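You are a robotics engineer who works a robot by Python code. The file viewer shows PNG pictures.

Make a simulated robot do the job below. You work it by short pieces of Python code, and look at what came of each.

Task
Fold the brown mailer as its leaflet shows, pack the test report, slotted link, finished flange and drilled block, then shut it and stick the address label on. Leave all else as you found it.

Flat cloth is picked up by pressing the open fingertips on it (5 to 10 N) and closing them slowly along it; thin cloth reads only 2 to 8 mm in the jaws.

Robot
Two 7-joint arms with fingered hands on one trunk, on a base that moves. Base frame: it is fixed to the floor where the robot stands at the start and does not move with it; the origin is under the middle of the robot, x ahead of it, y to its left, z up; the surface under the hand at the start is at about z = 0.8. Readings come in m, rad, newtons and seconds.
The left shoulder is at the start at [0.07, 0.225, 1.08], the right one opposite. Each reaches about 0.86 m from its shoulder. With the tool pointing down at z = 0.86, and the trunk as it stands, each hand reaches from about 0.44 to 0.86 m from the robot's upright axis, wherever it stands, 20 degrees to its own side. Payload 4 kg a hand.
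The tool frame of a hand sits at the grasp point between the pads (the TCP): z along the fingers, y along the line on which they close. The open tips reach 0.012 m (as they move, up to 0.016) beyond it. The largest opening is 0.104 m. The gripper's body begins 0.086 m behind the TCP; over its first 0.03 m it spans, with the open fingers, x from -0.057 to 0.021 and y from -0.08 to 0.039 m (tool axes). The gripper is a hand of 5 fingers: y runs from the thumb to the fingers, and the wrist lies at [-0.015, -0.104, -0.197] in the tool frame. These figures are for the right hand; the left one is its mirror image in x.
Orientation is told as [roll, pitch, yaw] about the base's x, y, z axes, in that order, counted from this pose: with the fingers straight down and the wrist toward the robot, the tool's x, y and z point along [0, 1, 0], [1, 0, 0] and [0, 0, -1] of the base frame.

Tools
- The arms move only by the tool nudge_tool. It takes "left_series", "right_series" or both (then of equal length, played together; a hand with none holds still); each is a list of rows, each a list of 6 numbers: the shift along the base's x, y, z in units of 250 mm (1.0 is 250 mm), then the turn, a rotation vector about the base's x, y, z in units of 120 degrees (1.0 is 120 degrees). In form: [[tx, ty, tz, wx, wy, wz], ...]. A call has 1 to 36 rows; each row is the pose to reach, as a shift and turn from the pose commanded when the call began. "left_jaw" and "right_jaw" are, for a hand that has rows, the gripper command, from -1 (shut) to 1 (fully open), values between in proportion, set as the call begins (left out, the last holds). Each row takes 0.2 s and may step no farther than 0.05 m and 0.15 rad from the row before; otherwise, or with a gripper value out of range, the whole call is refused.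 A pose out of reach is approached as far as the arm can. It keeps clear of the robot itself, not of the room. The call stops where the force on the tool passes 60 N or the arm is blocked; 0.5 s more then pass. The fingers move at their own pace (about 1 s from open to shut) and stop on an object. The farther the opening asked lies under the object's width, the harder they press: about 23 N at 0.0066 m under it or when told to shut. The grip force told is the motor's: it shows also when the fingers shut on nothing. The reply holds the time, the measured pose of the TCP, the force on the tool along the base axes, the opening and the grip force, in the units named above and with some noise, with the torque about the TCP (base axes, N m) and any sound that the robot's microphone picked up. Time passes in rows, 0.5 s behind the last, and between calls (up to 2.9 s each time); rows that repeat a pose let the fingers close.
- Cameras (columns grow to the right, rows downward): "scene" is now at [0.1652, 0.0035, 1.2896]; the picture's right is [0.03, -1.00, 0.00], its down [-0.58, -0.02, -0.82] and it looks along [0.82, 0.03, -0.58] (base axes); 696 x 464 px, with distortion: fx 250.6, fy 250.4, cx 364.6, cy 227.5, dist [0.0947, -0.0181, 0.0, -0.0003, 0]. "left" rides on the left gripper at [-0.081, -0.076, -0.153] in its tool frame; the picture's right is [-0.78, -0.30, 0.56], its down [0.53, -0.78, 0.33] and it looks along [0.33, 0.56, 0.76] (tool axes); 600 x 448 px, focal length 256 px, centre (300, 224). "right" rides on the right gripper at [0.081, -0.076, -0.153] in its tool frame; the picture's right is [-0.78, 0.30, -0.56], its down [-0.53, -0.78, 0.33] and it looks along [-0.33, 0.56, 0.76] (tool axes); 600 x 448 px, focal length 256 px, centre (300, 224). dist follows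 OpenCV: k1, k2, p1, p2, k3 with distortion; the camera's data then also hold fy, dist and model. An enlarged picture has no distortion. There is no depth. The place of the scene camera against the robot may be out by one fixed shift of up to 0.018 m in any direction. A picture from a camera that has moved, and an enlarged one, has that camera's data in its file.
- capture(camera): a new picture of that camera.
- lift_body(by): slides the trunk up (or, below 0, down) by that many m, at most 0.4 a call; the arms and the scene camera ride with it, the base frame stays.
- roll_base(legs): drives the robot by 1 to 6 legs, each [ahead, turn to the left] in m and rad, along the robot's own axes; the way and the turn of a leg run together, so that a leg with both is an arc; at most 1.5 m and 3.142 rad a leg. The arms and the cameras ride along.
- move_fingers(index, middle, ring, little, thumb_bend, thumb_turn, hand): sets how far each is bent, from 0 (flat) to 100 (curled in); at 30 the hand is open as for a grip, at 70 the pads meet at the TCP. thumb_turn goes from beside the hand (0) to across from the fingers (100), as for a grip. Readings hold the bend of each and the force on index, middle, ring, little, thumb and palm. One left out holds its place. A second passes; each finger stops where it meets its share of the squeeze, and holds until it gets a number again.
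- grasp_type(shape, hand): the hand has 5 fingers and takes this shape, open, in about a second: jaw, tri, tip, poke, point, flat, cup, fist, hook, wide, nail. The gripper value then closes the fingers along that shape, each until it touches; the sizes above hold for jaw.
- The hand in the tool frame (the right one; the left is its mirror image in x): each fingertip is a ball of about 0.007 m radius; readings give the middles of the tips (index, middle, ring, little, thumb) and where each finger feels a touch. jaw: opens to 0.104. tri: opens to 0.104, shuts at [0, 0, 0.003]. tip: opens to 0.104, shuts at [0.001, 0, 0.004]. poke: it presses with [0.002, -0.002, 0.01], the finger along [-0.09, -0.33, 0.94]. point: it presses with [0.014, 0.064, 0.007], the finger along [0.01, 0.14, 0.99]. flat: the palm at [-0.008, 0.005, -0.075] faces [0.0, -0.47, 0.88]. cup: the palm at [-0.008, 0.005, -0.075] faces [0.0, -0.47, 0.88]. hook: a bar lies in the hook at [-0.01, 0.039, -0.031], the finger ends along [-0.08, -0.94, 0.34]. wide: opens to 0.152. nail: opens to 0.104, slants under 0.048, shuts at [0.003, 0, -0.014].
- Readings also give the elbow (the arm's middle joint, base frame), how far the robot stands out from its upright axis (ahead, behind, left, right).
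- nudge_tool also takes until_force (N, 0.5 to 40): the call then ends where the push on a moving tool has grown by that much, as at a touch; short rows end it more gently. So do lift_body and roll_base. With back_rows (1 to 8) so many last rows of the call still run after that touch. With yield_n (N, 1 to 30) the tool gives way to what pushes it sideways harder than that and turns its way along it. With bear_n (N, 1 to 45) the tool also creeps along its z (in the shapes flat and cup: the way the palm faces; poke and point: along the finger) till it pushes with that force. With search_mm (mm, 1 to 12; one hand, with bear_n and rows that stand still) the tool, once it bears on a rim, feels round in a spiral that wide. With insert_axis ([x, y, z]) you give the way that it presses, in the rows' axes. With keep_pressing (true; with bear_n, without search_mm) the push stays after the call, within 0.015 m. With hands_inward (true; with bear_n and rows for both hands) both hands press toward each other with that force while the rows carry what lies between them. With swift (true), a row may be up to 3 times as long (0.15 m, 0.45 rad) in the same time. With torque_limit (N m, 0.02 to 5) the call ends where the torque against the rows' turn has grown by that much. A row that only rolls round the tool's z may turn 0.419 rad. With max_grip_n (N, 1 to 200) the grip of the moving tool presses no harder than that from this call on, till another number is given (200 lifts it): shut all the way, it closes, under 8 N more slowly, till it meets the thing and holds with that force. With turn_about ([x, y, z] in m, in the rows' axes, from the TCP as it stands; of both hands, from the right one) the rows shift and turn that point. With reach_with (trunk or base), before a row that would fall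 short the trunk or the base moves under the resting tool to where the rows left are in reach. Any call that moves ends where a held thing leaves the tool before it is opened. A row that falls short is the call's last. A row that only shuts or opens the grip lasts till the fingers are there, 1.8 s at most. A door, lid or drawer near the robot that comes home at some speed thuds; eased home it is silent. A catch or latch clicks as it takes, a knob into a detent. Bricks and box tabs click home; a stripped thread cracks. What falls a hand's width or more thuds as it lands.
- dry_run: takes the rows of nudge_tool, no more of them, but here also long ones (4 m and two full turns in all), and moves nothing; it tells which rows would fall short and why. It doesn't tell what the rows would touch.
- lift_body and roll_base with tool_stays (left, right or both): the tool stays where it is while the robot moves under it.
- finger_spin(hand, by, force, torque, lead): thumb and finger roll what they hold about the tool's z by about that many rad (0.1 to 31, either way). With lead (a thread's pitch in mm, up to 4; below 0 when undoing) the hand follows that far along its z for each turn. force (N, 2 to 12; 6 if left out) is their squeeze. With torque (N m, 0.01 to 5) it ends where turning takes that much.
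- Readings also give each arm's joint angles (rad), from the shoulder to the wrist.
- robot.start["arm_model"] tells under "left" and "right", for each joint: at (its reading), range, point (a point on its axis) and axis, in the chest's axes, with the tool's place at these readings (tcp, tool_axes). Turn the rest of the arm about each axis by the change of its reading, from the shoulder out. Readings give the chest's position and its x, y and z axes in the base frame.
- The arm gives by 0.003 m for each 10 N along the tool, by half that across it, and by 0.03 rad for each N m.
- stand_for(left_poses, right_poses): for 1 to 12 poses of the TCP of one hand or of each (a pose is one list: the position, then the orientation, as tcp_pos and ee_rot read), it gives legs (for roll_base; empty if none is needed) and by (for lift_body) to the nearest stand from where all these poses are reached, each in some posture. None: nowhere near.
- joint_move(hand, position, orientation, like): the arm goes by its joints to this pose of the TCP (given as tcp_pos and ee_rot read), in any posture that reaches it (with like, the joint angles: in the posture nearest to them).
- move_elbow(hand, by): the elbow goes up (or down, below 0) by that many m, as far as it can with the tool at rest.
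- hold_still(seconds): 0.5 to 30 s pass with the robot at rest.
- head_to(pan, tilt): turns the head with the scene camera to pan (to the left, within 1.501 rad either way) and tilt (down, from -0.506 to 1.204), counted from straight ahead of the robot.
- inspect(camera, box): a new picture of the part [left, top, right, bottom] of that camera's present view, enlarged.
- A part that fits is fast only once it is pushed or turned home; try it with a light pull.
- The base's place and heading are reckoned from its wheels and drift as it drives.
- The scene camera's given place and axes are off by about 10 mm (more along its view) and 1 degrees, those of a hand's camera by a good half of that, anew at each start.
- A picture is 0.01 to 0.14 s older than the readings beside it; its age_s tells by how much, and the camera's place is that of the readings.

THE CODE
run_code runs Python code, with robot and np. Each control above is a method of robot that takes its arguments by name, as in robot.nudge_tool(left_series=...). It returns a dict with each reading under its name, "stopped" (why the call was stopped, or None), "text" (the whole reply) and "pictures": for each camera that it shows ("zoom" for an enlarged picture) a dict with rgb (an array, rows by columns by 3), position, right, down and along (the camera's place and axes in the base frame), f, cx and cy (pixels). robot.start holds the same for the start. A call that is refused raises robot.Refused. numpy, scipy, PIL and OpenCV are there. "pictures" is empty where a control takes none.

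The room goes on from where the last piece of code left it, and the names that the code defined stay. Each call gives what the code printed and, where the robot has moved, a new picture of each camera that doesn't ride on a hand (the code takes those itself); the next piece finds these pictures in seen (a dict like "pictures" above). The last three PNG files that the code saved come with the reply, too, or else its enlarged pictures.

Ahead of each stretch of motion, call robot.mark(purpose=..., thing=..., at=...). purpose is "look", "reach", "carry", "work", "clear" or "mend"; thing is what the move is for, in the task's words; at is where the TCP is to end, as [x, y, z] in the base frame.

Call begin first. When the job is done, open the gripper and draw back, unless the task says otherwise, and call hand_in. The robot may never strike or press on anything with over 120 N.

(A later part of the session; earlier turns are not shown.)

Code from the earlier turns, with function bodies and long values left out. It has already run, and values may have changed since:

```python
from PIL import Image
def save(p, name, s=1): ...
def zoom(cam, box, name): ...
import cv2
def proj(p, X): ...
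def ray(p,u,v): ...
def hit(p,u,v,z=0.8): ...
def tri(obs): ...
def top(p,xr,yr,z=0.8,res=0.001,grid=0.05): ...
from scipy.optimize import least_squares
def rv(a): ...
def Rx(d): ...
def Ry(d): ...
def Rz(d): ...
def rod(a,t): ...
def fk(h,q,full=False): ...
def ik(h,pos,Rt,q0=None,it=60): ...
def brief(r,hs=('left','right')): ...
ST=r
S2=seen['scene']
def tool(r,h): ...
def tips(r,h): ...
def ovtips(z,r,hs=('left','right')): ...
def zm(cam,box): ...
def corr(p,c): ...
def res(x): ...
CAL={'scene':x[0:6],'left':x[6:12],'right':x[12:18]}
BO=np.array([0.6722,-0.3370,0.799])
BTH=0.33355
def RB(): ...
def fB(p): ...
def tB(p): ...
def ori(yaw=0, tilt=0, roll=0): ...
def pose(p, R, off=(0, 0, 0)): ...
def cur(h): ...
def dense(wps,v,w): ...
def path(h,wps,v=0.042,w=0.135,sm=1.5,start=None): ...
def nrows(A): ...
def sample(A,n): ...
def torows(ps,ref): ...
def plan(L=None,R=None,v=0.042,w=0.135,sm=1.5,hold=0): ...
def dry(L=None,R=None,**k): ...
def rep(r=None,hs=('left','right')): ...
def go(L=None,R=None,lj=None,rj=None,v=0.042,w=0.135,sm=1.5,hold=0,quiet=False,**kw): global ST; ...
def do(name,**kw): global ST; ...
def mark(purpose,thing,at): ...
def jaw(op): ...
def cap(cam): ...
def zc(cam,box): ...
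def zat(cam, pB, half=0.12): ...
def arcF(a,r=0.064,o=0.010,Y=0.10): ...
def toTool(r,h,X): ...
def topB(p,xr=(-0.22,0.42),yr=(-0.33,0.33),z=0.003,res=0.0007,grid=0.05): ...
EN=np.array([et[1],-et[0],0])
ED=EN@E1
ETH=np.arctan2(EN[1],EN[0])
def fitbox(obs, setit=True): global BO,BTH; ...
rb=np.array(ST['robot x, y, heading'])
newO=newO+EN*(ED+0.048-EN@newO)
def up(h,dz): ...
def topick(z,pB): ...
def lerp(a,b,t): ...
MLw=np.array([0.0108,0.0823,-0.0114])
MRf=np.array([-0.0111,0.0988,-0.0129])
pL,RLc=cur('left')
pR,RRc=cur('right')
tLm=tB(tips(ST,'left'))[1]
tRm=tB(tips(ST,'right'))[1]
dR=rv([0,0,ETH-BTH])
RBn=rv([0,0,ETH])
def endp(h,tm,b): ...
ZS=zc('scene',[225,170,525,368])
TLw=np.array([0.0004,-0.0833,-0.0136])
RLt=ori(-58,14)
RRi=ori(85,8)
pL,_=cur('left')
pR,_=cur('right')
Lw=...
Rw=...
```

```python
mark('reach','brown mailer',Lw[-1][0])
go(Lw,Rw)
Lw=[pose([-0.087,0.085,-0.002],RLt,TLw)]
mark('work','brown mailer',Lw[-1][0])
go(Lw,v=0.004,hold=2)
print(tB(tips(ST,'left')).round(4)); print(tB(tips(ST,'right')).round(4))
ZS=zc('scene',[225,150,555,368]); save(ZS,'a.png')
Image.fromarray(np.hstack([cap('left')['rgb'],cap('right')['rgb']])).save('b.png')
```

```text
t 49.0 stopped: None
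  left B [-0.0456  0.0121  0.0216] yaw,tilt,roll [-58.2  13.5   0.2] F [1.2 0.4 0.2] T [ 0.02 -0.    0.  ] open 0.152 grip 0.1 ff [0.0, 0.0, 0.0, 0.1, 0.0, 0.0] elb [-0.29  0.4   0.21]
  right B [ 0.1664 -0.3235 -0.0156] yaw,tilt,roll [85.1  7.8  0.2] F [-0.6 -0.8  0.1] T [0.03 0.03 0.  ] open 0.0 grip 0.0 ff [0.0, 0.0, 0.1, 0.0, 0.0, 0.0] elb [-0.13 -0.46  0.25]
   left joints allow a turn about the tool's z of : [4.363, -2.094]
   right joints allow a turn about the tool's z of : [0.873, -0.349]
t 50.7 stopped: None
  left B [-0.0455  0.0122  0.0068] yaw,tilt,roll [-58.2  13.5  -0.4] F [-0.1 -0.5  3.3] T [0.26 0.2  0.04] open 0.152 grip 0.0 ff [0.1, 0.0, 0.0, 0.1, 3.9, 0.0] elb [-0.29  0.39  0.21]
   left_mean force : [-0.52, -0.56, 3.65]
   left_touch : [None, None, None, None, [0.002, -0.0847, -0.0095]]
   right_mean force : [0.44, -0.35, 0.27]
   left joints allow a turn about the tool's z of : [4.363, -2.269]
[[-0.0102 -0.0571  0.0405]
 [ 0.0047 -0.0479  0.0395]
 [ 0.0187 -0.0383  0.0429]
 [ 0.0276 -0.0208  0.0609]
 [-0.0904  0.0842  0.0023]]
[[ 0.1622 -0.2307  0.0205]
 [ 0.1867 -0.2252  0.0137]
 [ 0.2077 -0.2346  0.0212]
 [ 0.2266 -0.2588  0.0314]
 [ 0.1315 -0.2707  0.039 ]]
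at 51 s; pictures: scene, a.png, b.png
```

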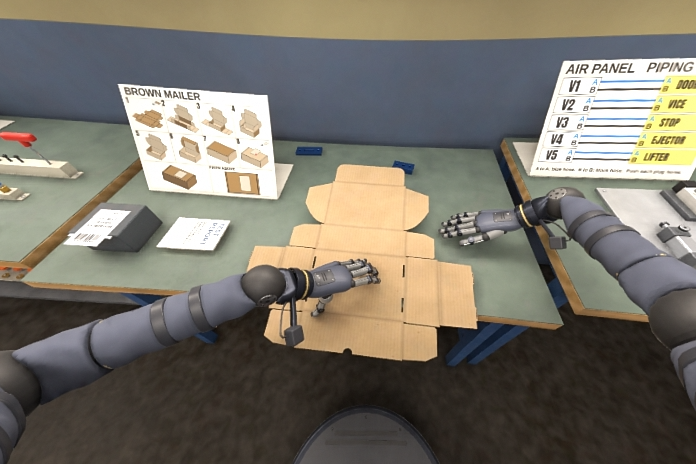

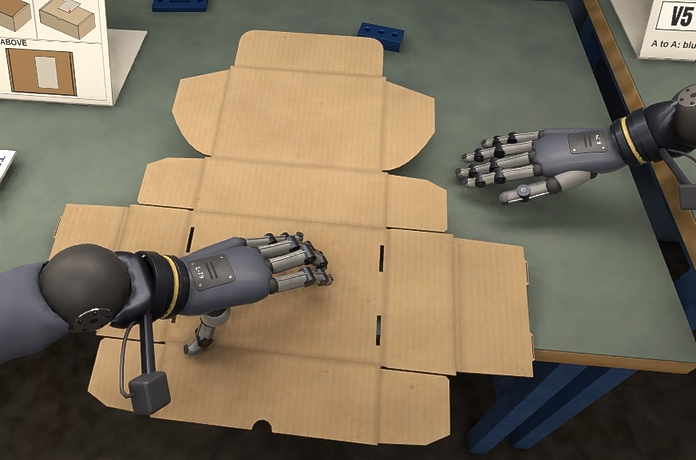

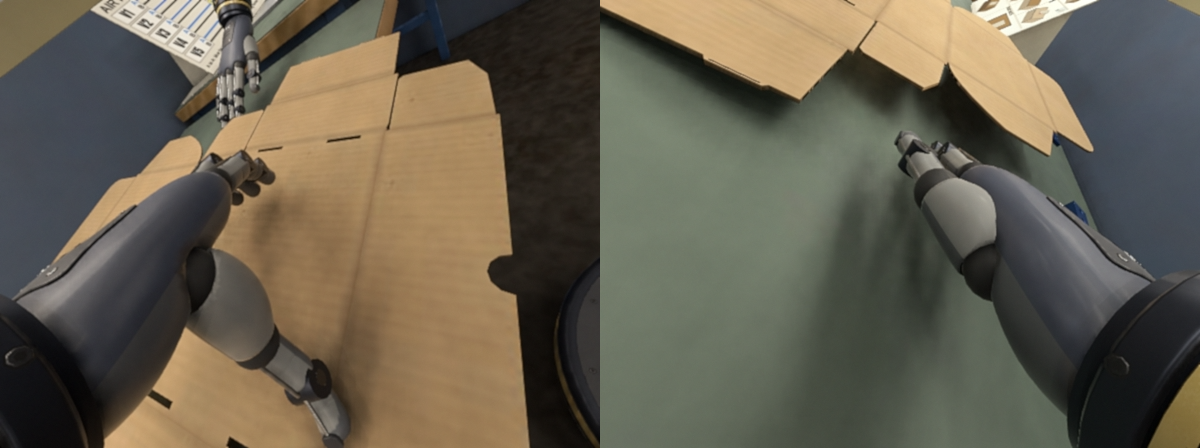

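```python
def T(R=np.eye(3),t=(0,0,0)):
    M=np.eye(4); M[:3,:3]=R; M[:3,3]=t; return M
DEF=dict(tip=0,F=0,B=0,eFL=0,eFR=0,eBL=0,eBR=0,sL=0,sR=0,mL=0,mR=0,iL=0,iR=0,lid=0,tuck=0,dL=0,dR=0)
def frames(a):
    a={**DEF,**a}
    Bf=T(t=(-0.054,0,0))@T(Ry(-a['tip']))@T(t=(0.054,0,0.002))
    def child(P,x,y,dirdeg,ang): return P@T(t=(x,y,0))@T(Rz(dirdeg))@T(Ry(-ang))
    f={'base':Bf}
    f['F']=child(Bf,-0.081,0,180,a['F']); f['B']=child(Bf,0.081,0,0,a['B'])
    f['eFL']=child(f['F'],0,-0.121,-90,a['eFL']); f['eFR']=child(f['F'],0,0.121,90,a['eFR'])
    f['eBL']=child(f['B'],0,0.121,90,a['eBL']); f['eBR']=child(f['B'],0,-0.121,-90,a['eBR'])
    f['lid']=child(f['B'],0.078,0,0,a['lid']); f['tuck']=child(f['lid'],0.155,0,0,a['tuck'])
    f['dL']=child(f['lid'],0,0.113,90,a['dL']); f['dR']=child(f['lid'],0,-0.113,-90,a['dR'])
    for s,d in (('L',90),('R',-90)):
        f['s'+s]=child(Bf,0,0.1225*np.sign(d),d,a['s'+s]); f['m'+s]=child(f['s'+s],0.080,0,0,a['m'+s]); f['i'+s]=child(f['m'+s],0.008,0,0,a['i'+s])
    return f
rect=lambda l,w:[(0,-w),(l,-w),(l,w),(0,w)]
ear=[(0,0.004),(0.076,0.006),(0.075,0.059),(0.049,0.0715),(0,0.0715)]
dust=[(0,0.002),(0.02,0.009),(0.038,0.022),(0.067,0.066),(0.0696,0.1244),(0,0.151)]
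neg=lambda P:[(x,-y) for x,y in P]
POLY={'base':[(-0.081,-0.1225),(0.081,-0.1225),(0.081,0.1225),(-0.081,0.1225)],'F':rect(0.076,0.121),'B':rect(0.078,0.121),'lid':rect(0.155,0.113),
'tuck':[(0,-0.105),(0.06,-0.102),(0.074,-0.088),(0.074,0.088),(0.06,0.102),(0,0.105)],
'eFL':ear,'eFR':neg(ear),'eBL':neg(ear),'eBR':ear,'dL':neg(dust),'dR':dust,
'sL':rect(0.08,0.08),'sR':rect(0.08,0.08),'mL':rect(0.008,0.0732),'mR':rect(0.008,0.0732),'iL':rect(0.0741,0.0732),'iR':rect(0.0741,0.0732)}
def mp(f,n,x,y,z=0): return (f[n]@np.array([x,y,z,1]))[:3]
def ovbox(z,a,col=(0,0,255),im=None):
    im=z['rgb'].copy() if im is None else im; f=frames(a)
    for n,P in POLY.items():
        X=np.array([mp(f,n,*p) for p in P+[P[0]]]); X=np.vstack([np.linspace(a_,b_,8) for a_,b_ in zip(X[:-1],X[1:])])
        uv=proj(z,fB(X))
        for u0,u1 in zip(uv[:-1],uv[1:]):
            if np.abs(u0).max()<3000 and np.abs(u1).max()<3000: cv2.line(im,tuple(int(round(c)) for c in u0),tuple(int(round(c)) for c in u1),col,1)
    return im
def fita(obs,free,a0,box=False):
    global BO,BTH
    def f(x):
        a={**a0,**dict(zip(free,x))}; fr=frames(a); o=np.r_[x[-3:-1],0.8] if box else BO; R=rv([0,0,x[-1] if box else BTH])
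        return np.concatenate([proj(p,o+R@mp(fr,*m))-[u,v] for p,u,v,m in obs])
    x0=[a0.get(k,0) for k in free]+([BO[0],BO[1],BTH] if box else [])
    s=least_squares(f,x0,x_scale=[1]*len(free)+([0.001,0.001,0.01] if box else [])); a={**a0,**dict(zip(free,s.x.round(1).tolist()))}
    print(a,'res',s.fun.round(1))
    if box:
        n=np.r_[s.x[-3:-1],0.8]; print('box moved',tB(n).round(4),np.degrees(s.x[-1]-BTH).round(2)); BO=n; BTH=s.x[-1]
        print('edge X at Y=+-0.2:',[round(float((ED-EN@fB([0,y,0]))/(EN@RB()[:,0])),4) for y in (0.2,-0.2)])
    return a
A=fita([(ZS,378.5,330,('base',-0.0423,-0.1173)),(ZS,381.5,258,('base',0.0423,-0.1173)),(ZS,191,240,('base',0.0423,0.1173)),(ZS,533,376,('iR',0.0741,-0.0732)),(ZS,66,204,('iL',0.0741,-0.0732)),(ZS,434,98,('dR',0.0696,0.1244)),(ZS,182,78,('dL',0.0696,-0.1244)),(ZS,378,443,('F',0.076,0.121)),(ZS,445,188,('eBR',0.075,0.059))],['tip','B','F'],{},box=True)
Image.fromarray(ovbox(ZS,A)).save('a.png'); Image.fromarray(ovbox(cap('right'),A)).save('b.png')
f=frames(A); print(mp(f,'eBR',0.076,0.006),mp(f,'eBR',0.075,0.059),mp(f,'dR',0.067,0.066))
```

```text
{'tip': 12.5, 'B': -1.7, 'F': 8.6} res [-0.3 -0.4 -0.3 -0.7 -1.3 -1.1  0.3 -0.3  1.  -0.2  0.7 -0.5 -2.   1.1  0.1  0.1  1.5  1.8]
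box moved [-0.0023 -0.0006  0.    ] -0.06
edge X at Y=+-0.2: [-0.0553, -0.0481]
[ 0.08326081 -0.197       0.03229623] [ 0.13532203 -0.196       0.04222744] [ 0.21881645 -0.18        0.05815485]
at 51 s; pictures: a.png, b.png
```

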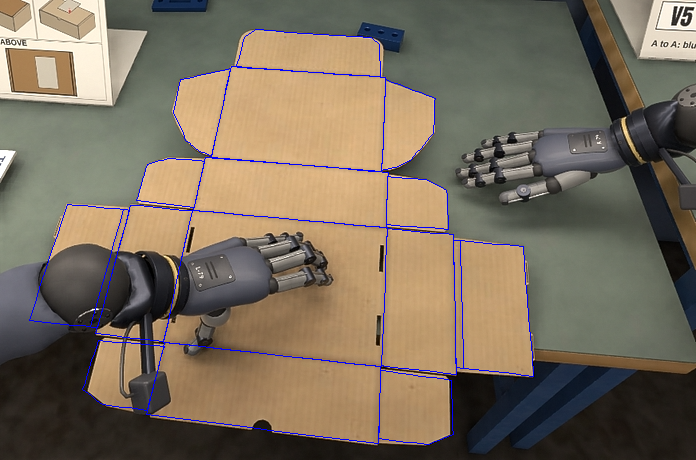

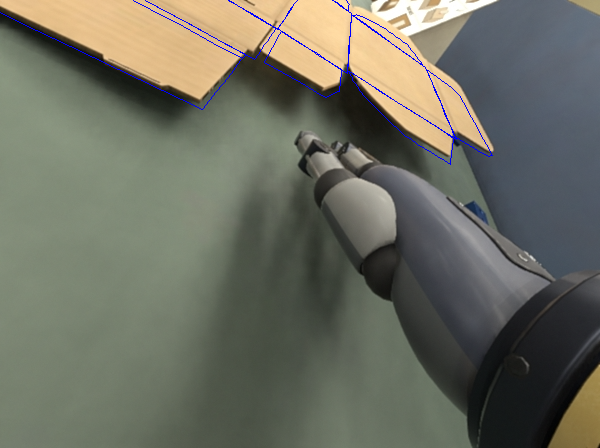

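```python
TRf=np.array([0.0461,0.0539,-0.0466])
p,R=cur('left')
RRi=ori(88,10)
Lw=[(p+[0,0,-0.0035],R)]
Rw=[pose([0.140,-0.255,0.036],RRi,TRf),pose([0.140,-0.09,0.036],RRi,TRf)]
print([tB(Rw[-1][0]+RRi@np.array(t)).round(3) for t in ST['right_fingertips']])
dry(None,Rw)
mark('work','brown mailer',Lw[-1][0])
go(Lw,Rw[:1],v=0.004)
mark('reach','brown mailer',Rw[-1][0])
go(None,Rw[1:],v=0.025); rep(hs=['left'])
ZS=zc('scene',[225,140,555,368]); save(ZS,'a.png')
Image.fromarray(np.hstack([cap('left')['rgb'],cap('right')['rgb']])).save('b.png')
```

```text
[array([ 0.175, -0.046,  0.021]), array([ 0.2  , -0.038,  0.014]), array([ 0.221, -0.047,  0.021]), array([ 0.241, -0.071,  0.031]), array([ 0.147, -0.088,  0.037])]
rows 7 every row is in reach
right fingertips at the last pose, as now bent (base frame): [[0.753, -0.378, 0.823], [0.774, -0.366, 0.816], [0.797, -0.37, 0.823], [0.822, -0.389, 0.832], [0.732, -0.425, 0.838]]
t 53.5 stopped: None
  left B [-0.0422  0.0153  0.0014] yaw,tilt,roll [-58.   13.4  -0.2] F [ 0.1 -0.4  5.5] T [0.35 0.2  0.04] open 0.152 grip 0.0 ff [0.0, 0.2, 0.5, 0.0, 5.1, 0.1] elb [-0.29  0.4   0.21]
  right B [ 0.1834 -0.3016 -0.0176] yaw,tilt,roll [88.1  9.9  0.1] F [-0.1 -0.2 -0.2] T [ 0.01  0.03 -0.04] open 0.0 grip 0.0 ff [0.0, 0.1, 0.0, 0.0, 0.1, 0.0] elb [-0.1  -0.43  0.25]
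   left_touch : [None, None, [0.0297, 0.0836, -0.0107], None, [0.0014, -0.0842, -0.0101]]
   left joints allow a turn about the tool's z of : [4.363, -2.094]
   right joints allow a turn about the tool's z of : [0.873, -0.175]
t 55.8 stopped: None
  right B [ 0.1841 -0.1361 -0.0208] yaw,tilt,roll [88.   9.9 -0.3] F [ 0.   0.2 -1. ] T [0. 0. 0.] open 0.0 grip 0.0 ff [0.0, 0.0, 0.0, 0.0, 0.0, 0.5] elb [-0.09 -0.37  0.23]
   left_touch : [None, [0.0151, 0.0877, -0.0067], [0.0305, 0.0851, -0.0111], None, [0.0021, -0.084, -0.01]]
   right joints allow a turn about the tool's z of : [0.698, -0.349]
t 55.8 stopped: None
  left B [-0.0425  0.0154  0.0017] yaw,tilt,roll [-58.   13.7  -0.2] F [-1.5  0.8  5.5] T [0.17 0.06 0.07] open 0.152 grip 0.1 ff [0.0, 1.1, 0.8, 0.0, 4.1, 0.0] elb [-0.29  0.4   0.2 ]
   left_touch : [None, [0.0151, 0.0877, -0.0067], [0.0305, 0.0851, -0.0111], None, [0.0021, -0.084, -0.01]]
   right joints allow a turn about the tool's z of : [0.698, -0.349]
at 56 s; pictures: scene, a.png, b.png
```

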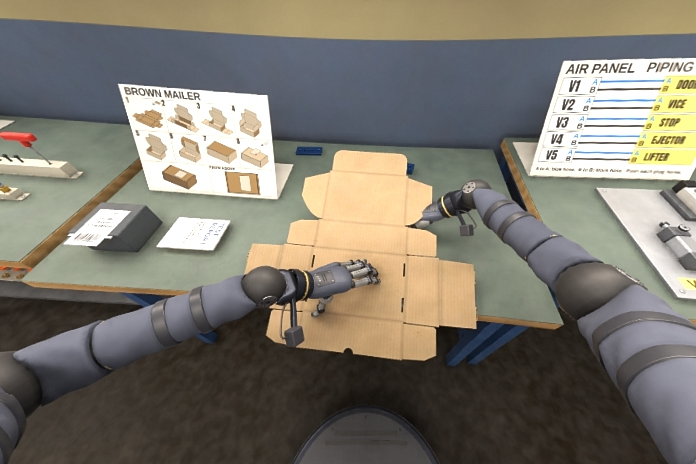

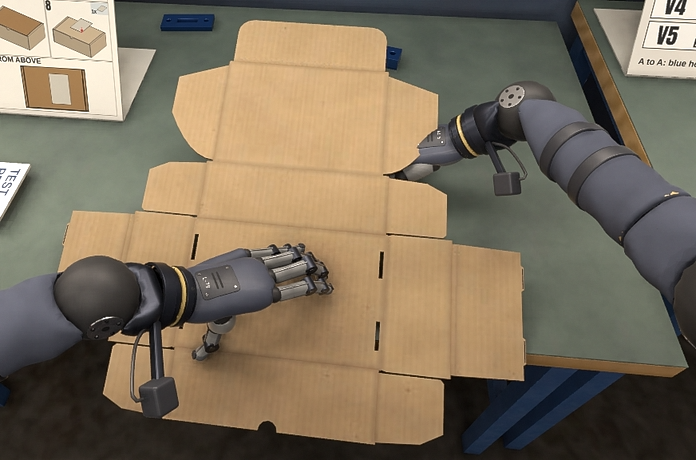

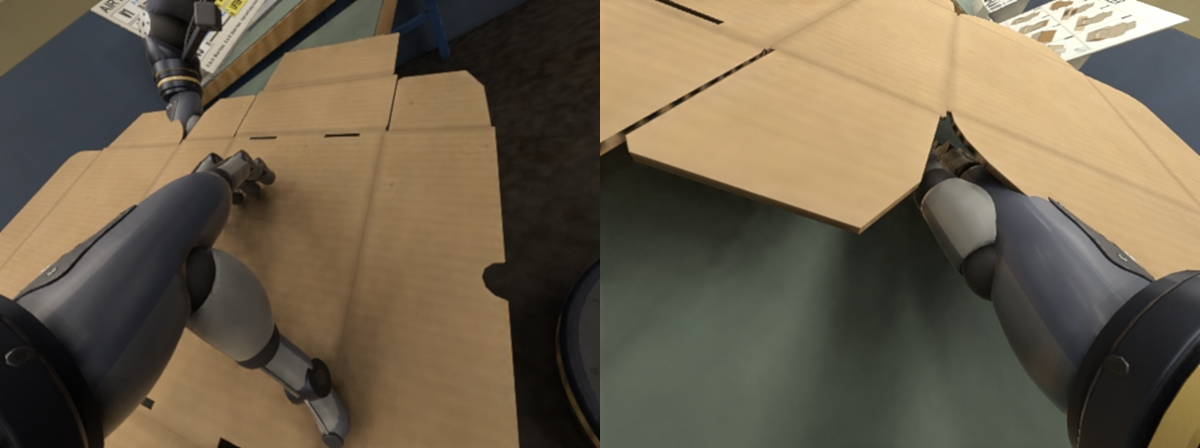

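```python
p,R=cur('left')
Lw=[(p+[0,0,0.014],R),pose([0.038,-0.03,0.050],ori(-50,11),MLw),pose([0.042,-0.03,0.0085],ori(-50,1),MLw)]
mark('work','brown mailer',Lw[-1][0])
go(Lw,v=0.015,w=0.06)
do('nudge_tool',left_series=[[0]*6]*3,bear_n=14,keep_pressing=True); rep()
print(tB(tips(ST,'left')).round(4)); print(tB(tips(ST,'right')).round(4))
ZS=zc('scene',[225,120,555,368]); save(ZS,'a.png')
Image.fromarray(np.hstack([cap('left')['rgb'],cap('right')['rgb']])).save('b.png')
```

```text
t 57.9 stopped: None
  left B [-0.0176  0.025  -0.0018] yaw,tilt,roll [-50.    2.7   0.1] F [-1.1  1.1  7.2] T [-0.42 -0.52 -0.03] open 0.152 grip 0.1 ff [0.0, 7.3, 0.0, 0.0, 0.2, 0.0] elb [-0.26  0.37  0.2 ]
   left_touch : [None, [0.015, 0.0907, -0.0081], None, None, None]
   left joints allow a turn about the tool's z of : [3.316, -1.92]
t 59.0 stopped: None
  left B [-0.0162  0.024  -0.0033] yaw,tilt,roll [-50.    2.3   0.2] F [ 0.5  0.2 12. ] T [-0.16 -0.33 -0.01] open 0.1518 grip 0.0 ff [0.0, 7.9, 0.1, 0.0, 4.2, 0.0] elb [-0.26  0.37  0.19]
  right B [ 0.1861 -0.1376 -0.0218] yaw,tilt,roll [88.   9.9 -0.3] F [ 1.  -1.2 -3.9] T [0.1  0.02 0.  ] open 0.0 grip 0.0 ff [0.0, 0.0, 0.0, 0.0, 0.1, 3.4] elb [-0.09 -0.37  0.23]
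   left_mean force : [-0.99, -0.1, 10.56]
   left_still pressing with : 14
   left_touch : [None, [0.0134, 0.0879, -0.0067], None, None, [0.0003, -0.0847, -0.0095]]
   right_mean force : [0.9, -0.32, -3.62]
   left joints allow a turn about the tool's z of : [3.316, -1.92]
[[ 0.0317 -0.0435  0.0146]
 [ 0.0467 -0.0332  0.0138]
 [ 0.0575 -0.0221  0.0172]
 [ 0.0665 -0.0057  0.0372]
 [-0.0709  0.0886  0.0105]]
[[ 0.1769 -0.0465  0.0178]
 [ 0.2008 -0.0392  0.0114]
 [ 0.2224 -0.0479  0.0189]
 [ 0.2425 -0.0715  0.0285]
 [ 0.1481 -0.0886  0.0345]]
at 59 s; pictures: scene, a.png, b.png
```

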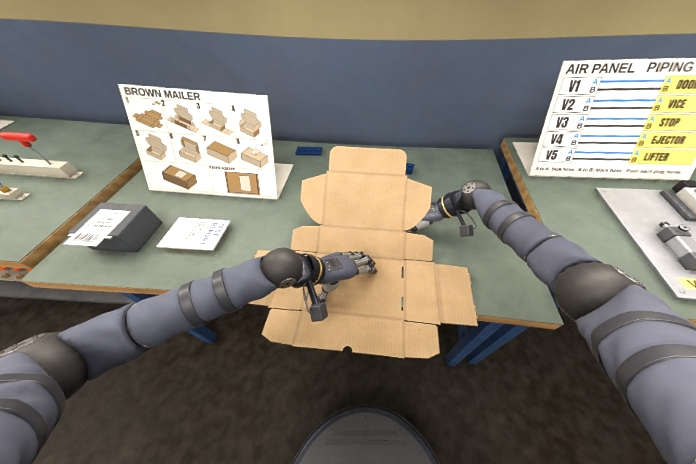

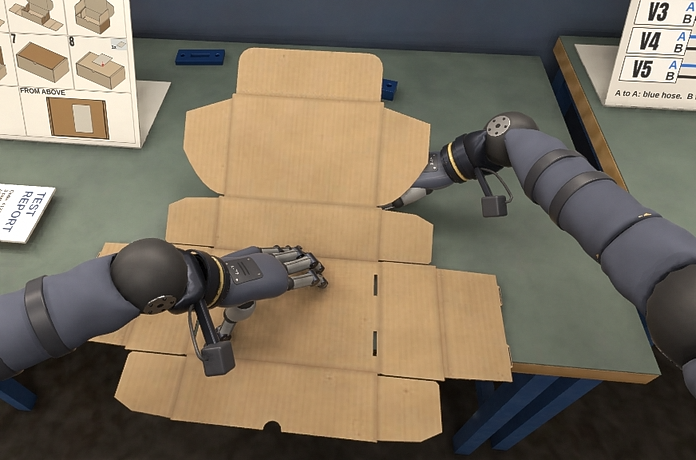

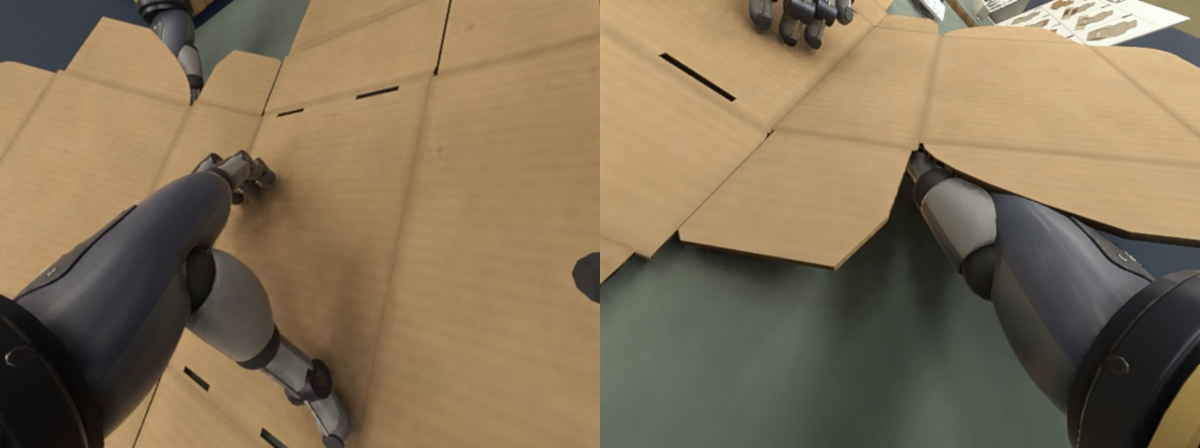

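```python
RC=cap('right'); LC=cap('left')
A=fita([(ZS,374.5,343,('base',-0.0423,-0.1173)),(ZS,375.5,285,('base',0.0423,-0.1173)),(ZS,512,381,('iR',0.0741,-0.0732)),(ZS,497,275,('iR',0.0741,0.0732)),(ZS,104,243,('iL',0.0741,-0.0732)),(ZS,431,123,('dR',0.0696,0.1244)),(ZS,186,110,('dL',0.0696,-0.1244)),(ZS,376,441,('F',0.076,0.121)),(ZS,171,421,('F',0.076,-0.121)),(ZS,432,222,('eBR',0.075,0.059)),(ZS,168,204,('eBL',0.075,-0.059)),(ZS,234,95,('lid',0.155,0.113)),(ZS,383,101,('lid',0.155,-0.113)),
(RC,97,77,('base',0.0423,-0.1173)),(RC,235,266,('eBR',0.075,0.059)),(RC,80,232,('eBR',0.076,0.006)),(LC,377,92,('base',-0.0423,-0.1173)),(LC,290,112,('base',0.0423,-0.1173))],['tip','B','F','lid','dR'],{'B':25},box=True)
Image.fromarray(ovbox(ZS,A)).save('a.png'); Image.fromarray(np.hstack([ovbox(LC,A),ovbox(RC,A)])).save('b.png')
rep()
```

```text
{'B': 29.7, 'tip': 5.2, 'F': 9.0, 'lid': -3.5, 'dR': 9.8} res [-1.2  3.5 -1.   0.5 -0.9  3.9 -1.1  0.4 -2.9 -0.3 -1.5 -0.1 -0.9  0.4 -0.2  3.2 -5.3  0.1  1.4  1.4 -3.  -1.  -1.7 -1.1 -0.9  1.6  0.3 -2.8  5.3 -1.2 -3.8  9.   0.4  5.1 -2.2  0.6]
box moved [-0.0035  0.0018  0.    ] 0.71
edge X at Y=+-0.2: [-0.0494, -0.0472]
t 59.0 stopped: None
  left B [-0.0125  0.0223 -0.0033] yaw,tilt,roll [-50.7   2.3   0.2] F [ 0.5  0.2 12. ] T [-0.17 -0.32 -0.01] open 0.1518 grip 0.0 ff [0.0, 7.9, 0.1, 0.0, 4.2, 0.0] elb [-0.25  0.37  0.19]
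  right B [ 0.1878 -0.1418 -0.0218] yaw,tilt,roll [87.3  9.9 -0.3] F [ 1.  -1.2 -3.9] T [0.1  0.02 0.  ] open 0.0 grip 0.0 ff [0.0, 0.0, 0.0, 0.0, 0.1, 3.4] elb [-0.09 -0.37  0.23]
   left_mean force : [-0.99, -0.1, 10.56]
   left_still pressing with : 14
   left_touch : [None, [0.0134, 0.0879, -0.0067], None, None, [0.0003, -0.0847, -0.0095]]
   right_mean force : [0.9, -0.32, -3.62]
   left joints allow a turn about the tool's z of : [3.316, -1.92]
at 59 s; pictures: a.png, b.png
```

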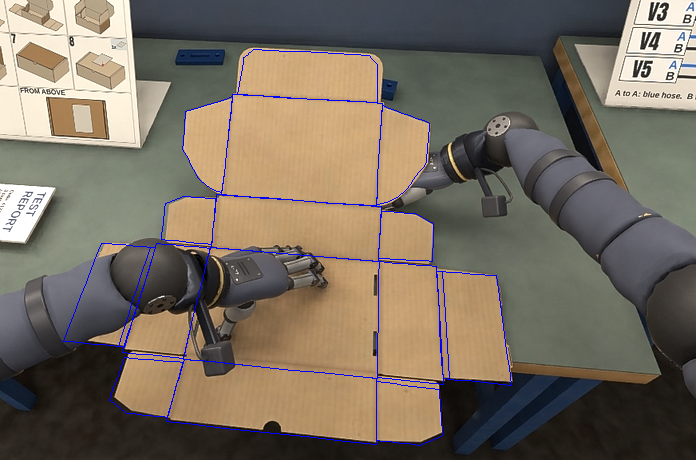

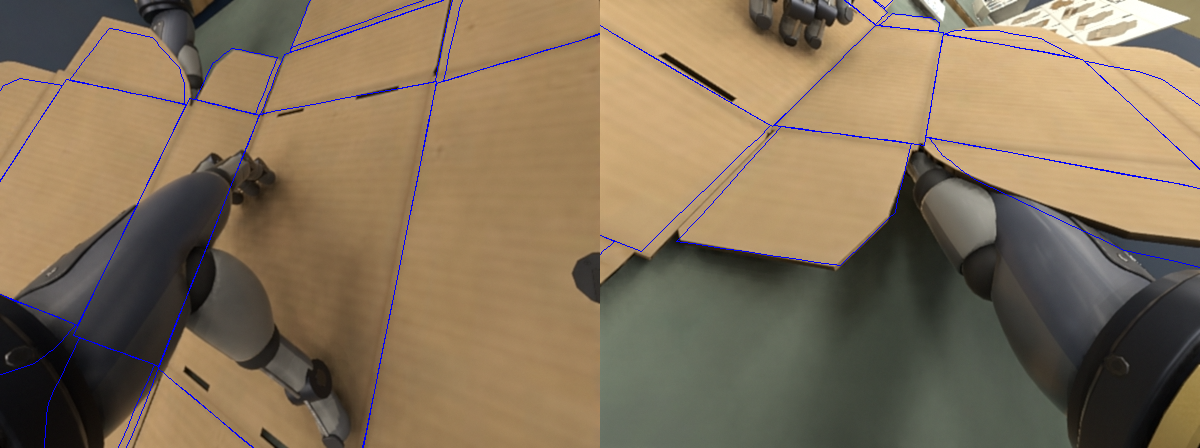

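```python
def arcB(a,r,o=0.009,Y=-0.075):
    a=np.radians(a); return [0.081+r*np.cos(a)+o*np.sin(a),Y,0.002+r*np.sin(a)-o*np.cos(a)]
Rw=[pose(arcB(a,r),ori(yw,tl),TRf) for a,r,yw,tl in [(38,0.10,89,17),(50,0.122,92,23),(62,0.125,94,25),(75,0.125,95,25),(88,0.125,95,25),(100,0.125,95,25),(106,0.125,95,25)]]
dry(None,Rw)
mark('work','brown mailer',Rw[-1][0])
go(None,Rw,v=0.014,w=0.07,hold=3); rep(hs=['left'])
print(tB(tips(ST,'right')).round(4))
ZS=zc('scene',[225,120,555,368]); save(ZS,'a.png')
RC=cap('right'); LC=cap('left')
Image.fromarray(np.hstack([LC['rgb'],RC['rgb']])).save('b.png')
```

```text
rows 7 every row is in reach
right fingertips at the last pose, as now bent (base frame): [[0.656, -0.37, 0.925], [0.675, -0.354, 0.919], [0.699, -0.356, 0.925], [0.727, -0.374, 0.928], [0.642, -0.422, 0.928]]
t 63.3 stopped: None
  right B [ 0.103  -0.0991  0.0623] yaw,tilt,roll [95.  25.2  0.3] F [3.7 1.4 1.4] T [-0.06  0.27 -0.21] open 0.0 grip 0.1 ff [0.0, 0.1, 0.1, 0.0, 3.6, 0.0] elb [-0.13 -0.43  0.21]
   left_mean force : [-3.85, -0.52, 14.59]
   left_still pressing with : 14
   left_touch : [None, [0.0076, 0.0861, -0.0057], None, [0.0486, 0.0832, -0.0355], [0.0003, -0.0834, -0.0104]]
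   right_mean force : [3.34, 0.61, 0.8]
   right_touch : [None, None, None, None, [0.0463, 0.0586, -0.0402]]
   right joints allow a turn about the tool's z of : [0.698, -1.92]
t 63.3 stopped: None
  left B [-0.0154  0.0226 -0.0053] yaw,tilt,roll [-51.2   1.4   0.6] F [-3.8  0.7 15.2] T [ 0.37 -0.16 -0.24] open 0.1519 grip 0.1 ff [0.0, 3.0, 0.0, 8.0, 9.6, 0.1] elb [-0.25  0.37  0.2 ]
   left_mean force : [-3.85, -0.52, 14.59]
   left_still pressing with : 14
   left_touch : [None, [0.0076, 0.0861, -0.0057], None, [0.0486, 0.0832, -0.0355], [0.0003, -0.0834, -0.0104]]
   right_mean force : [3.34, 0.61, 0.8]
   right_touch : [None, None, None, None, [0.0463, 0.0586, -0.0402]]
   right joints allow a turn about the tool's z of : [0.698, -1.92]
[[ 0.0845 -0.0234  0.1246]
 [ 0.1071 -0.0119  0.1202]
 [ 0.1299 -0.0195  0.1252]
 [ 0.1529 -0.0422  0.1282]
 [ 0.0614 -0.0717  0.1296]]
at 63 s; pictures: scene, a.png, b.png
```

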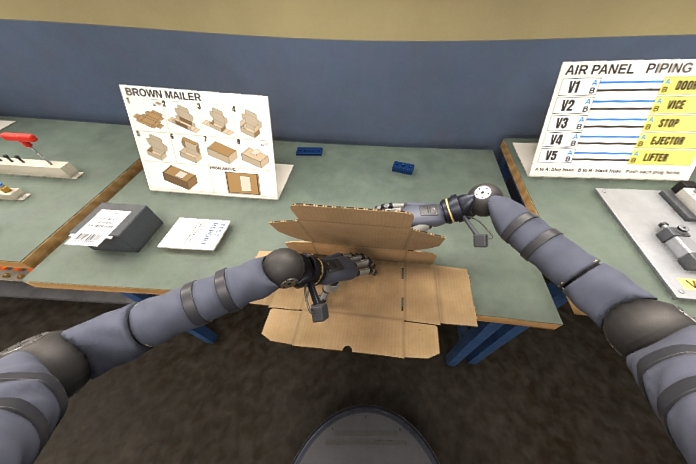

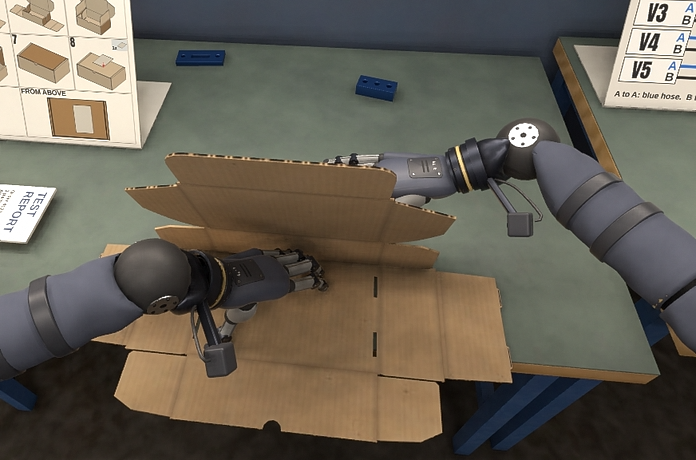

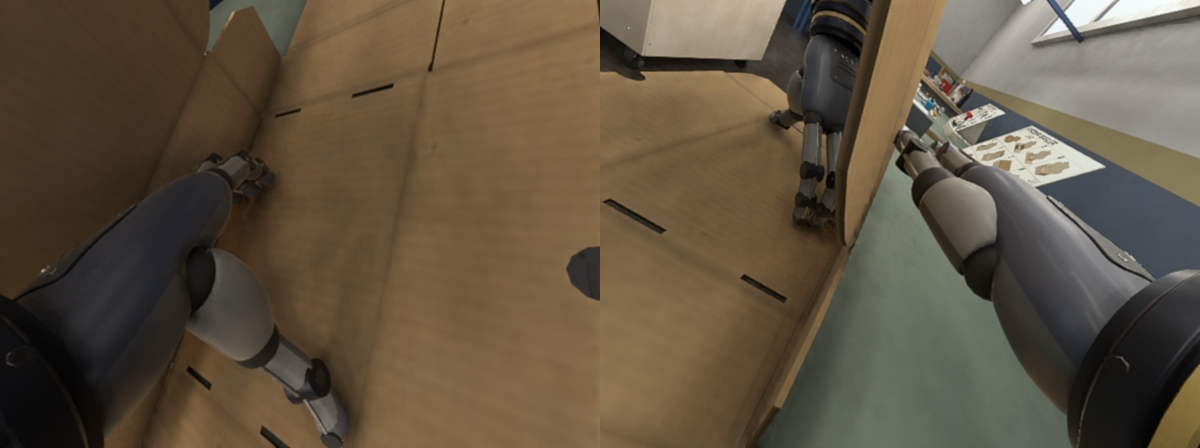

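```python
def meas1(ZS,pts,free,a0,box=True): return fita([(ZS,u,v,m) for u,v,m in pts],free,a0,box)
basepts=[(374.5,343,('base',-0.0423,-0.1173)),(375.5,286,('base',0.0423,-0.1173)),(511,383,('iR',0.0741,-0.0732)),(497,277,('iR',0.0741,0.0732)),(106,244,('iL',0.0741,-0.0732)),(376,442,('F',0.076,0.121)),(171,420,('F',0.076,-0.121))]
A=meas1(ZS,basepts+[(456,216,('dR',0.0696,0.1244)),(125,189,('dL',0.0696,-0.1244)),(439,254,('eBR',0.075,0.059)),(154,229,('eBL',0.075,-0.059)),(178,185,('lid',0.155,0.113)),(392,200,('lid',0.155,-0.113))],['B','F','lid','dR'],{'B':100})
Rw=[pose(arcB(72,0.125),ori(95,25),TRf)]
mark('clear','brown mailer',Rw[-1][0])
go(None,Rw,v=0.02,hold=2); rep(hs=['left'])
ZS=zc('scene',[225,100,555,368]); save(ZS,'a.png')
RC=cap('right'); LC=cap('left')
Image.fromarray(np.hstack([LC['rgb'],RC['rgb']])).save('b.png')
```

```text
{'B': 103.0, 'F': -7.7, 'lid': 6.1, 'dR': 0.1} res [ 0.2  1.  -0.   0.3  1.1 -1.1 -2.6  0.9  1.5 -0.1 -0.3  0.5  0.2 -1.   1.4 -0.  -2.5  0.4  0.8 -0.8 -0.1 -0.1 -2.6 -1.6  2.7  0.3]
box moved [ 0.0045 -0.002   0.    ] -0.3
edge X at Y=+-0.2: [-0.0549, -0.0506]
t 65.5 stopped: None
  right B [ 0.177  -0.1012  0.0541] yaw,tilt,roll [95.1 24.7 -0.4] F [0.3 0.4 0.9] T [-0.01  0.02 -0.01] open 0.0 grip 0.1 ff [0.1, 0.1, 0.1, 0.0, 0.6, 0.0] elb [-0.09 -0.36  0.24]
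   left_mean force : [-0.15, -0.2, 12.54]
   left_still pressing with : 14
   left_touch : [None, [0.0102, 0.0879, -0.0072], None, None, [-0.0002, -0.0846, -0.0114]]
   right_mean force : [0.88, 0.42, 0.32]
   right_touch : [None, None, None, None, [0.0494, 0.0619, -0.0485]]
   right joints allow a turn about the tool's z of : [0.873, -0.175]
t 65.5 stopped: None
  left B [-0.0185  0.024  -0.0063] yaw,tilt,roll [-50.9   1.2   0. ] F [-0.8 -0.9 12.1] T [ 0.35  0.24 -0.23] open 0.152 grip 0.0 ff [0.0, 3.7, 0.0, 0.1, 8.9, 0.1] elb [-0.26  0.37  0.2 ]
   left_mean force : [-0.15, -0.2, 12.54]
   left_still pressing with : 14
   left_touch : [None, [0.0102, 0.0879, -0.0072], None, None, [-0.0002, -0.0846, -0.0114]]
   right_mean force : [0.88, 0.42, 0.32]
   right_touch : [None, None, None, None, [0.0494, 0.0619, -0.0485]]
   right joints allow a turn about the tool's z of : [0.873, -0.175]
at 66 s; pictures: scene, a.png, b.png
```

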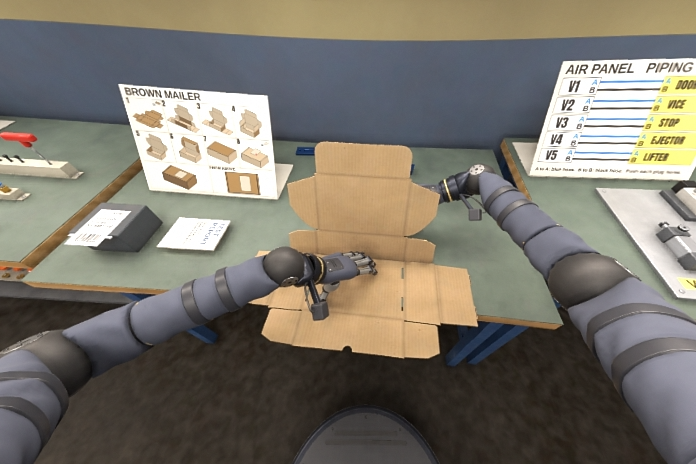

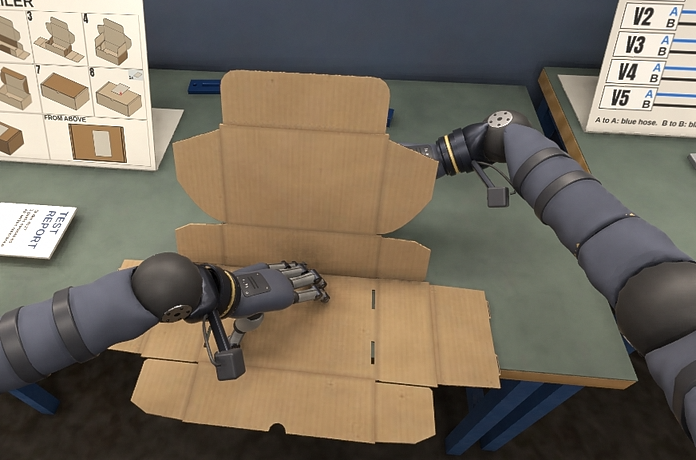

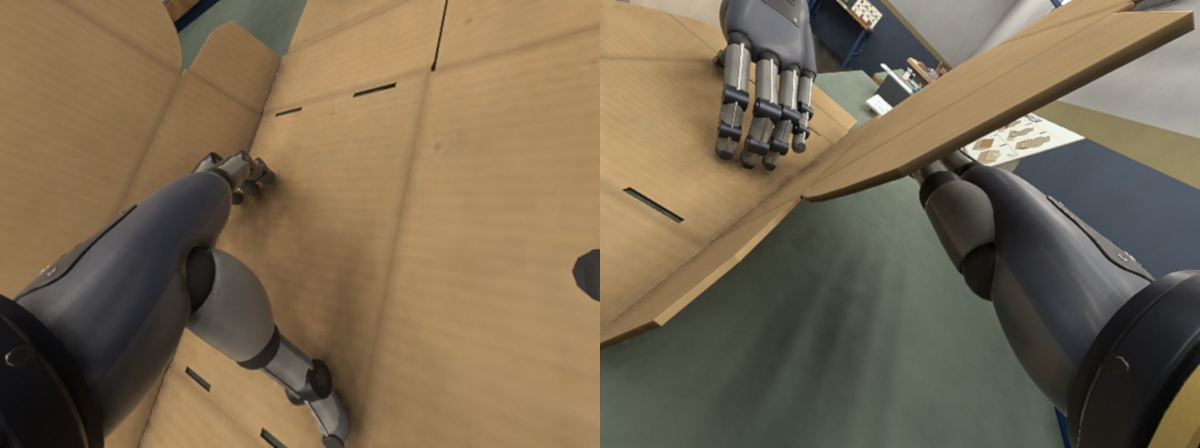

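```python
Rw=[pose(arcB(50,0.122),ori(93,23),TRf)]
mark('clear','brown mailer',Rw[-1][0])
go(None,Rw,v=0.02,hold=2); rep(hs=['left'])
ZS=zc('scene',[225,100,555,368]); save(ZS,'a.png')
```

```text
t 67.6 stopped: None
  right B [ 0.2066 -0.1035  0.0287] yaw,tilt,roll [93.5 23.6  0. ] F [-0.9 -0.3 -0.4] T [-0.01 -0.02 -0.03] open 0.0 grip 0.0 ff [0.0, 0.0, 0.0, 0.0, 0.1, 0.0] elb [-0.06 -0.27  0.28]
   left_still pressing with : 14
   left_touch : [None, [0.0104, 0.0875, -0.0059], None, None, [-0.0002, -0.0837, -0.0114]]
   right hand out of reach, approached as far as the arm can : row 4 (row 4: the arm is stretched; short by 0.008 m and 0.0 rad)
   right joints allow a turn about the tool's z of : [0.0, 0.0]
t 67.6 stopped: None
  left B [-0.0182  0.024  -0.0059] yaw,tilt,roll [-50.7   1.3   0.1] F [ 0.2 -2.  13.5] T [ 0.3   0.21 -0.18] open 0.1518 grip 0.1 ff [0.0, 5.0, 0.0, 0.0, 9.1, 0.0] elb [-0.26  0.37  0.2 ]
   left_still pressing with : 14
   left_touch : [None, [0.0104, 0.0875, -0.0059], None, None, [-0.0002, -0.0837, -0.0114]]
   right hand out of reach, approached as far as the arm can : row 4 (row 4: the arm is stretched; short by 0.008 m and 0.0 rad)
   right joints allow a turn about the tool's z of : [0.0, 0.0]
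at 68 s; pictures: scene, a.png
```

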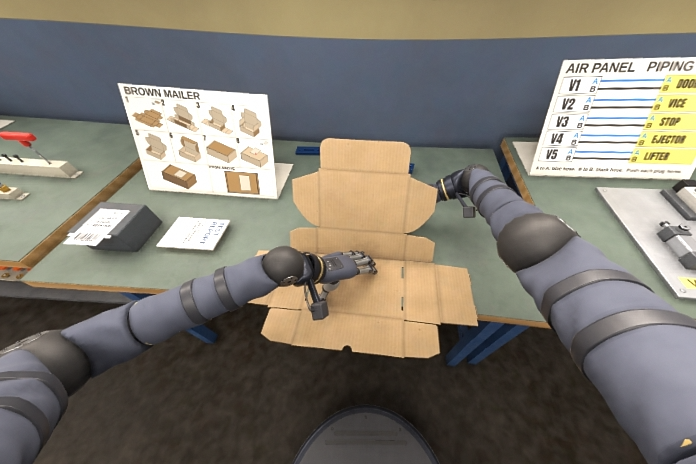

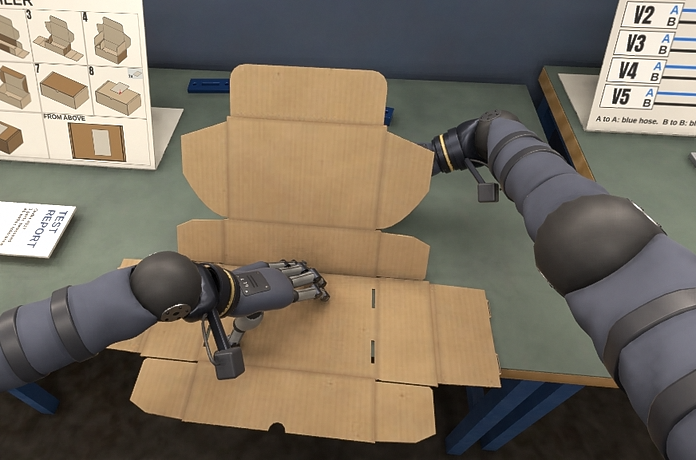

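```python
basepts=[(373,352,('base',-0.0423,-0.1173)),(373.5,298,('base',0.0423,-0.1173)),(501,387,('iR',0.0741,-0.0732)),(486,290,('iR',0.0741,0.0732)),(123,258,('iL',0.0741,-0.0732)),(375,443,('F',0.076,0.121)),(183,423,('F',0.076,-0.121))]
A=meas1(ZS,basepts+[(434,152,('dR',0.0696,0.1244)),(182,136,('dL',0.0696,-0.1244)),(430,246,('eBR',0.075,0.059)),(177,225,('eBL',0.075,-0.059)),(226,117,('lid',0.155,0.113)),(388,125,('lid',0.155,-0.113))],['B','lid'],{'B':60})
Image.fromarray(ovbox(ZS,A)).save('a.png'); print(ST['right_joint angles'])
```

```text
{'B': 54.7, 'lid': 7.3} res [ 0.4  0.5  0.3  0.6  0.7  0.4 -1.4  0.4  0.6  1.9  0.7  0.1 -1.4 -1.4  1.1 -1.3 -1.6 -1.2 -0.  -1.1  0.6  0.2  0.7 -0.7 -0.7  0.8]
box moved [-0.002  -0.0008  0.    ] 0.21
edge X at Y=+-0.2: [-0.0522, -0.0494]
[1.175, 0.11, -0.885, 0.087, 1.984, -1.41, -1.871]
at 68 s; pictures: a.png
```

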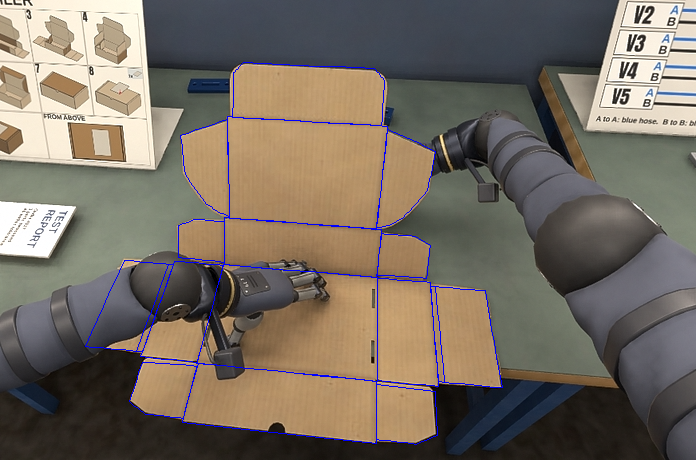

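```python
RLh=ori(-88,0.8)
Lw=[up('left',0.018),pose([-0.018,0.125,0.026],RLh,MLw),pose([-0.018,0.125,0.008],RLh,MLw)]
Rw0=[pose(arcB(58,0.122),ori(90,20),TRf)]
Rw=[pose(arcB(a,r,Y=y),ori(yw,tl),TRf) for a,r,yw,tl,y in [(72,0.135,92,22,-0.07),(85,0.16,95,25,-0.06),(100,0.18,95,25,-0.055),(115,0.185,95,22,-0.055),(128,0.185,95,20,-0.055),(140,0.185,95,18,-0.055)]]
dry(Lw,Rw0+Rw)
```

```text
rows 9 every row is in reach
left fingertips at the last pose, as now bent (base frame): [[0.512, -0.248, 0.804], [0.53, -0.245, 0.802], [0.545, -0.242, 0.806], [0.562, -0.231, 0.828], [0.48, -0.084, 0.803]]
right fingertips at the last pose, as now bent (base frame): [[0.548, -0.373, 0.92], [0.568, -0.358, 0.913], [0.591, -0.36, 0.92], [0.619, -0.377, 0.926], [0.532, -0.424, 0.93]]
at 68 s; pictures: scene
```

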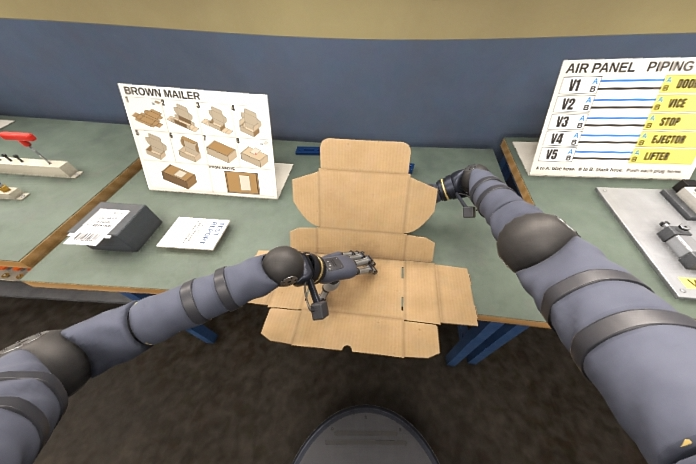

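```python
mark('reach','brown mailer',Lw[-1][0])
go(Lw,None)
do('nudge_tool',left_series=[[0]*6]*5,bear_n=16,keep_pressing=True); rep(hs=['left'])
mark('work','brown mailer',Rw[-1][0])
go(None,Rw0+Rw,v=0.02,w=0.07,hold=3); rep(hs=['left'])
print(tB(tips(ST,'right')).round(4))
ZS=zc('scene',[225,150,555,400]); save(ZS,'a.png')
RC=cap('right'); LC=cap('left')
Image.fromarray(np.hstack([LC['rgb'],RC['rgb']])).save('b.png')
```

```text
t 69.7 stopped: None
  left B [-0.0319  0.2095 -0.0069] yaw,tilt,roll [-87.6   1.    0.1] F [0.1 0.2 9.1] T [-0.09 -0.06  0.07] open 0.152 grip 0.1 ff [0.4, 4.5, 0.0, 0.0, 3.9, 0.1] elb [-0.3   0.44  0.26]
   left_touch : [[-0.0068, 0.0834, -0.0094], [0.0086, 0.0906, -0.0095], None, None, [-0.0008, -0.0787, -0.0105]]
   left joints allow a turn about the tool's z of : [2.443, -2.793]
t 71.2 stopped: None
  left B [-0.0307  0.2077 -0.0082] yaw,tilt,roll [-87.6   1.7   0.5] F [-1.1  2.2 15.5] T [-0.4  -0.11  0.1 ] open 0.1508 grip 0.1 ff [1.2, 8.7, 0.1, 0.1, 6.3, 0.1] elb [-0.29  0.44  0.26]
   left_mean force : [-1.23, 1.79, 14.78]
   left_still pressing with : 16
   left_touch : [[-0.0058, 0.0829, -0.0077], [0.0085, 0.0901, -0.0074], None, None, [0.0006, -0.0781, -0.0114]]
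   right_mean force : [0.07, 0.11, -0.02]
   left joints allow a turn about the tool's z of : [2.443, -2.793]
t 75.5 stopped: None
  right B [-0.005  -0.0882  0.0671] yaw,tilt,roll [94.7 18.   0. ] F [1.8 0.3 1. ] T [ 0.02  0.11 -0.05] open 0.0 grip 0.1 ff [0.1, 0.0, 0.1, 0.1, 1.3, 0.1] elb [-0.17 -0.49  0.22]
   left_mean force : [-1.05, -0.99, 16.53]
   left_still pressing with : 16
   left_touch : [None, [0.0083, 0.0881, -0.007], None, None, [-0.0002, -0.0811, -0.0114]]
   right_mean force : [0.9, 0.65, 0.96]
   right_touch : [None, None, None, None, [0.0483, 0.058, -0.0397]]
   right joints allow a turn about the tool's z of : [2.269, -2.618]
t 75.5 stopped: None
  left B [-0.031   0.2067 -0.0069] yaw,tilt,roll [-87.8   1.7   0.5] F [-0.7 -1.6 16.1] T [-0.42 -0.11 -0.02] open 0.1521 grip 0.0 ff [0.0, 12.9, 0.0, 0.0, 8.3, 0.0] elb [-0.29  0.44  0.26]
   left_mean force : [-1.05, -0.99, 16.53]
   left_still pressing with : 16
   left_touch : [None, [0.0083, 0.0881, -0.007], None, None, [-0.0002, -0.0811, -0.0114]]
   right_mean force : [0.9, 0.65, 0.96]
   right_touch : [None, None, None, None, [0.0483, 0.058, -0.0397]]
   right joints allow a turn about the tool's z of : [2.269, -2.618]
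[[-0.0241 -0.0053  0.1192]
 [-0.0013  0.0055  0.1138]
 [ 0.0214 -0.0015  0.1201]
 [ 0.0442 -0.0237  0.1263]
 [-0.0492 -0.0538  0.1287]]
at 76 s; pictures: scene, a.png, b.png
```

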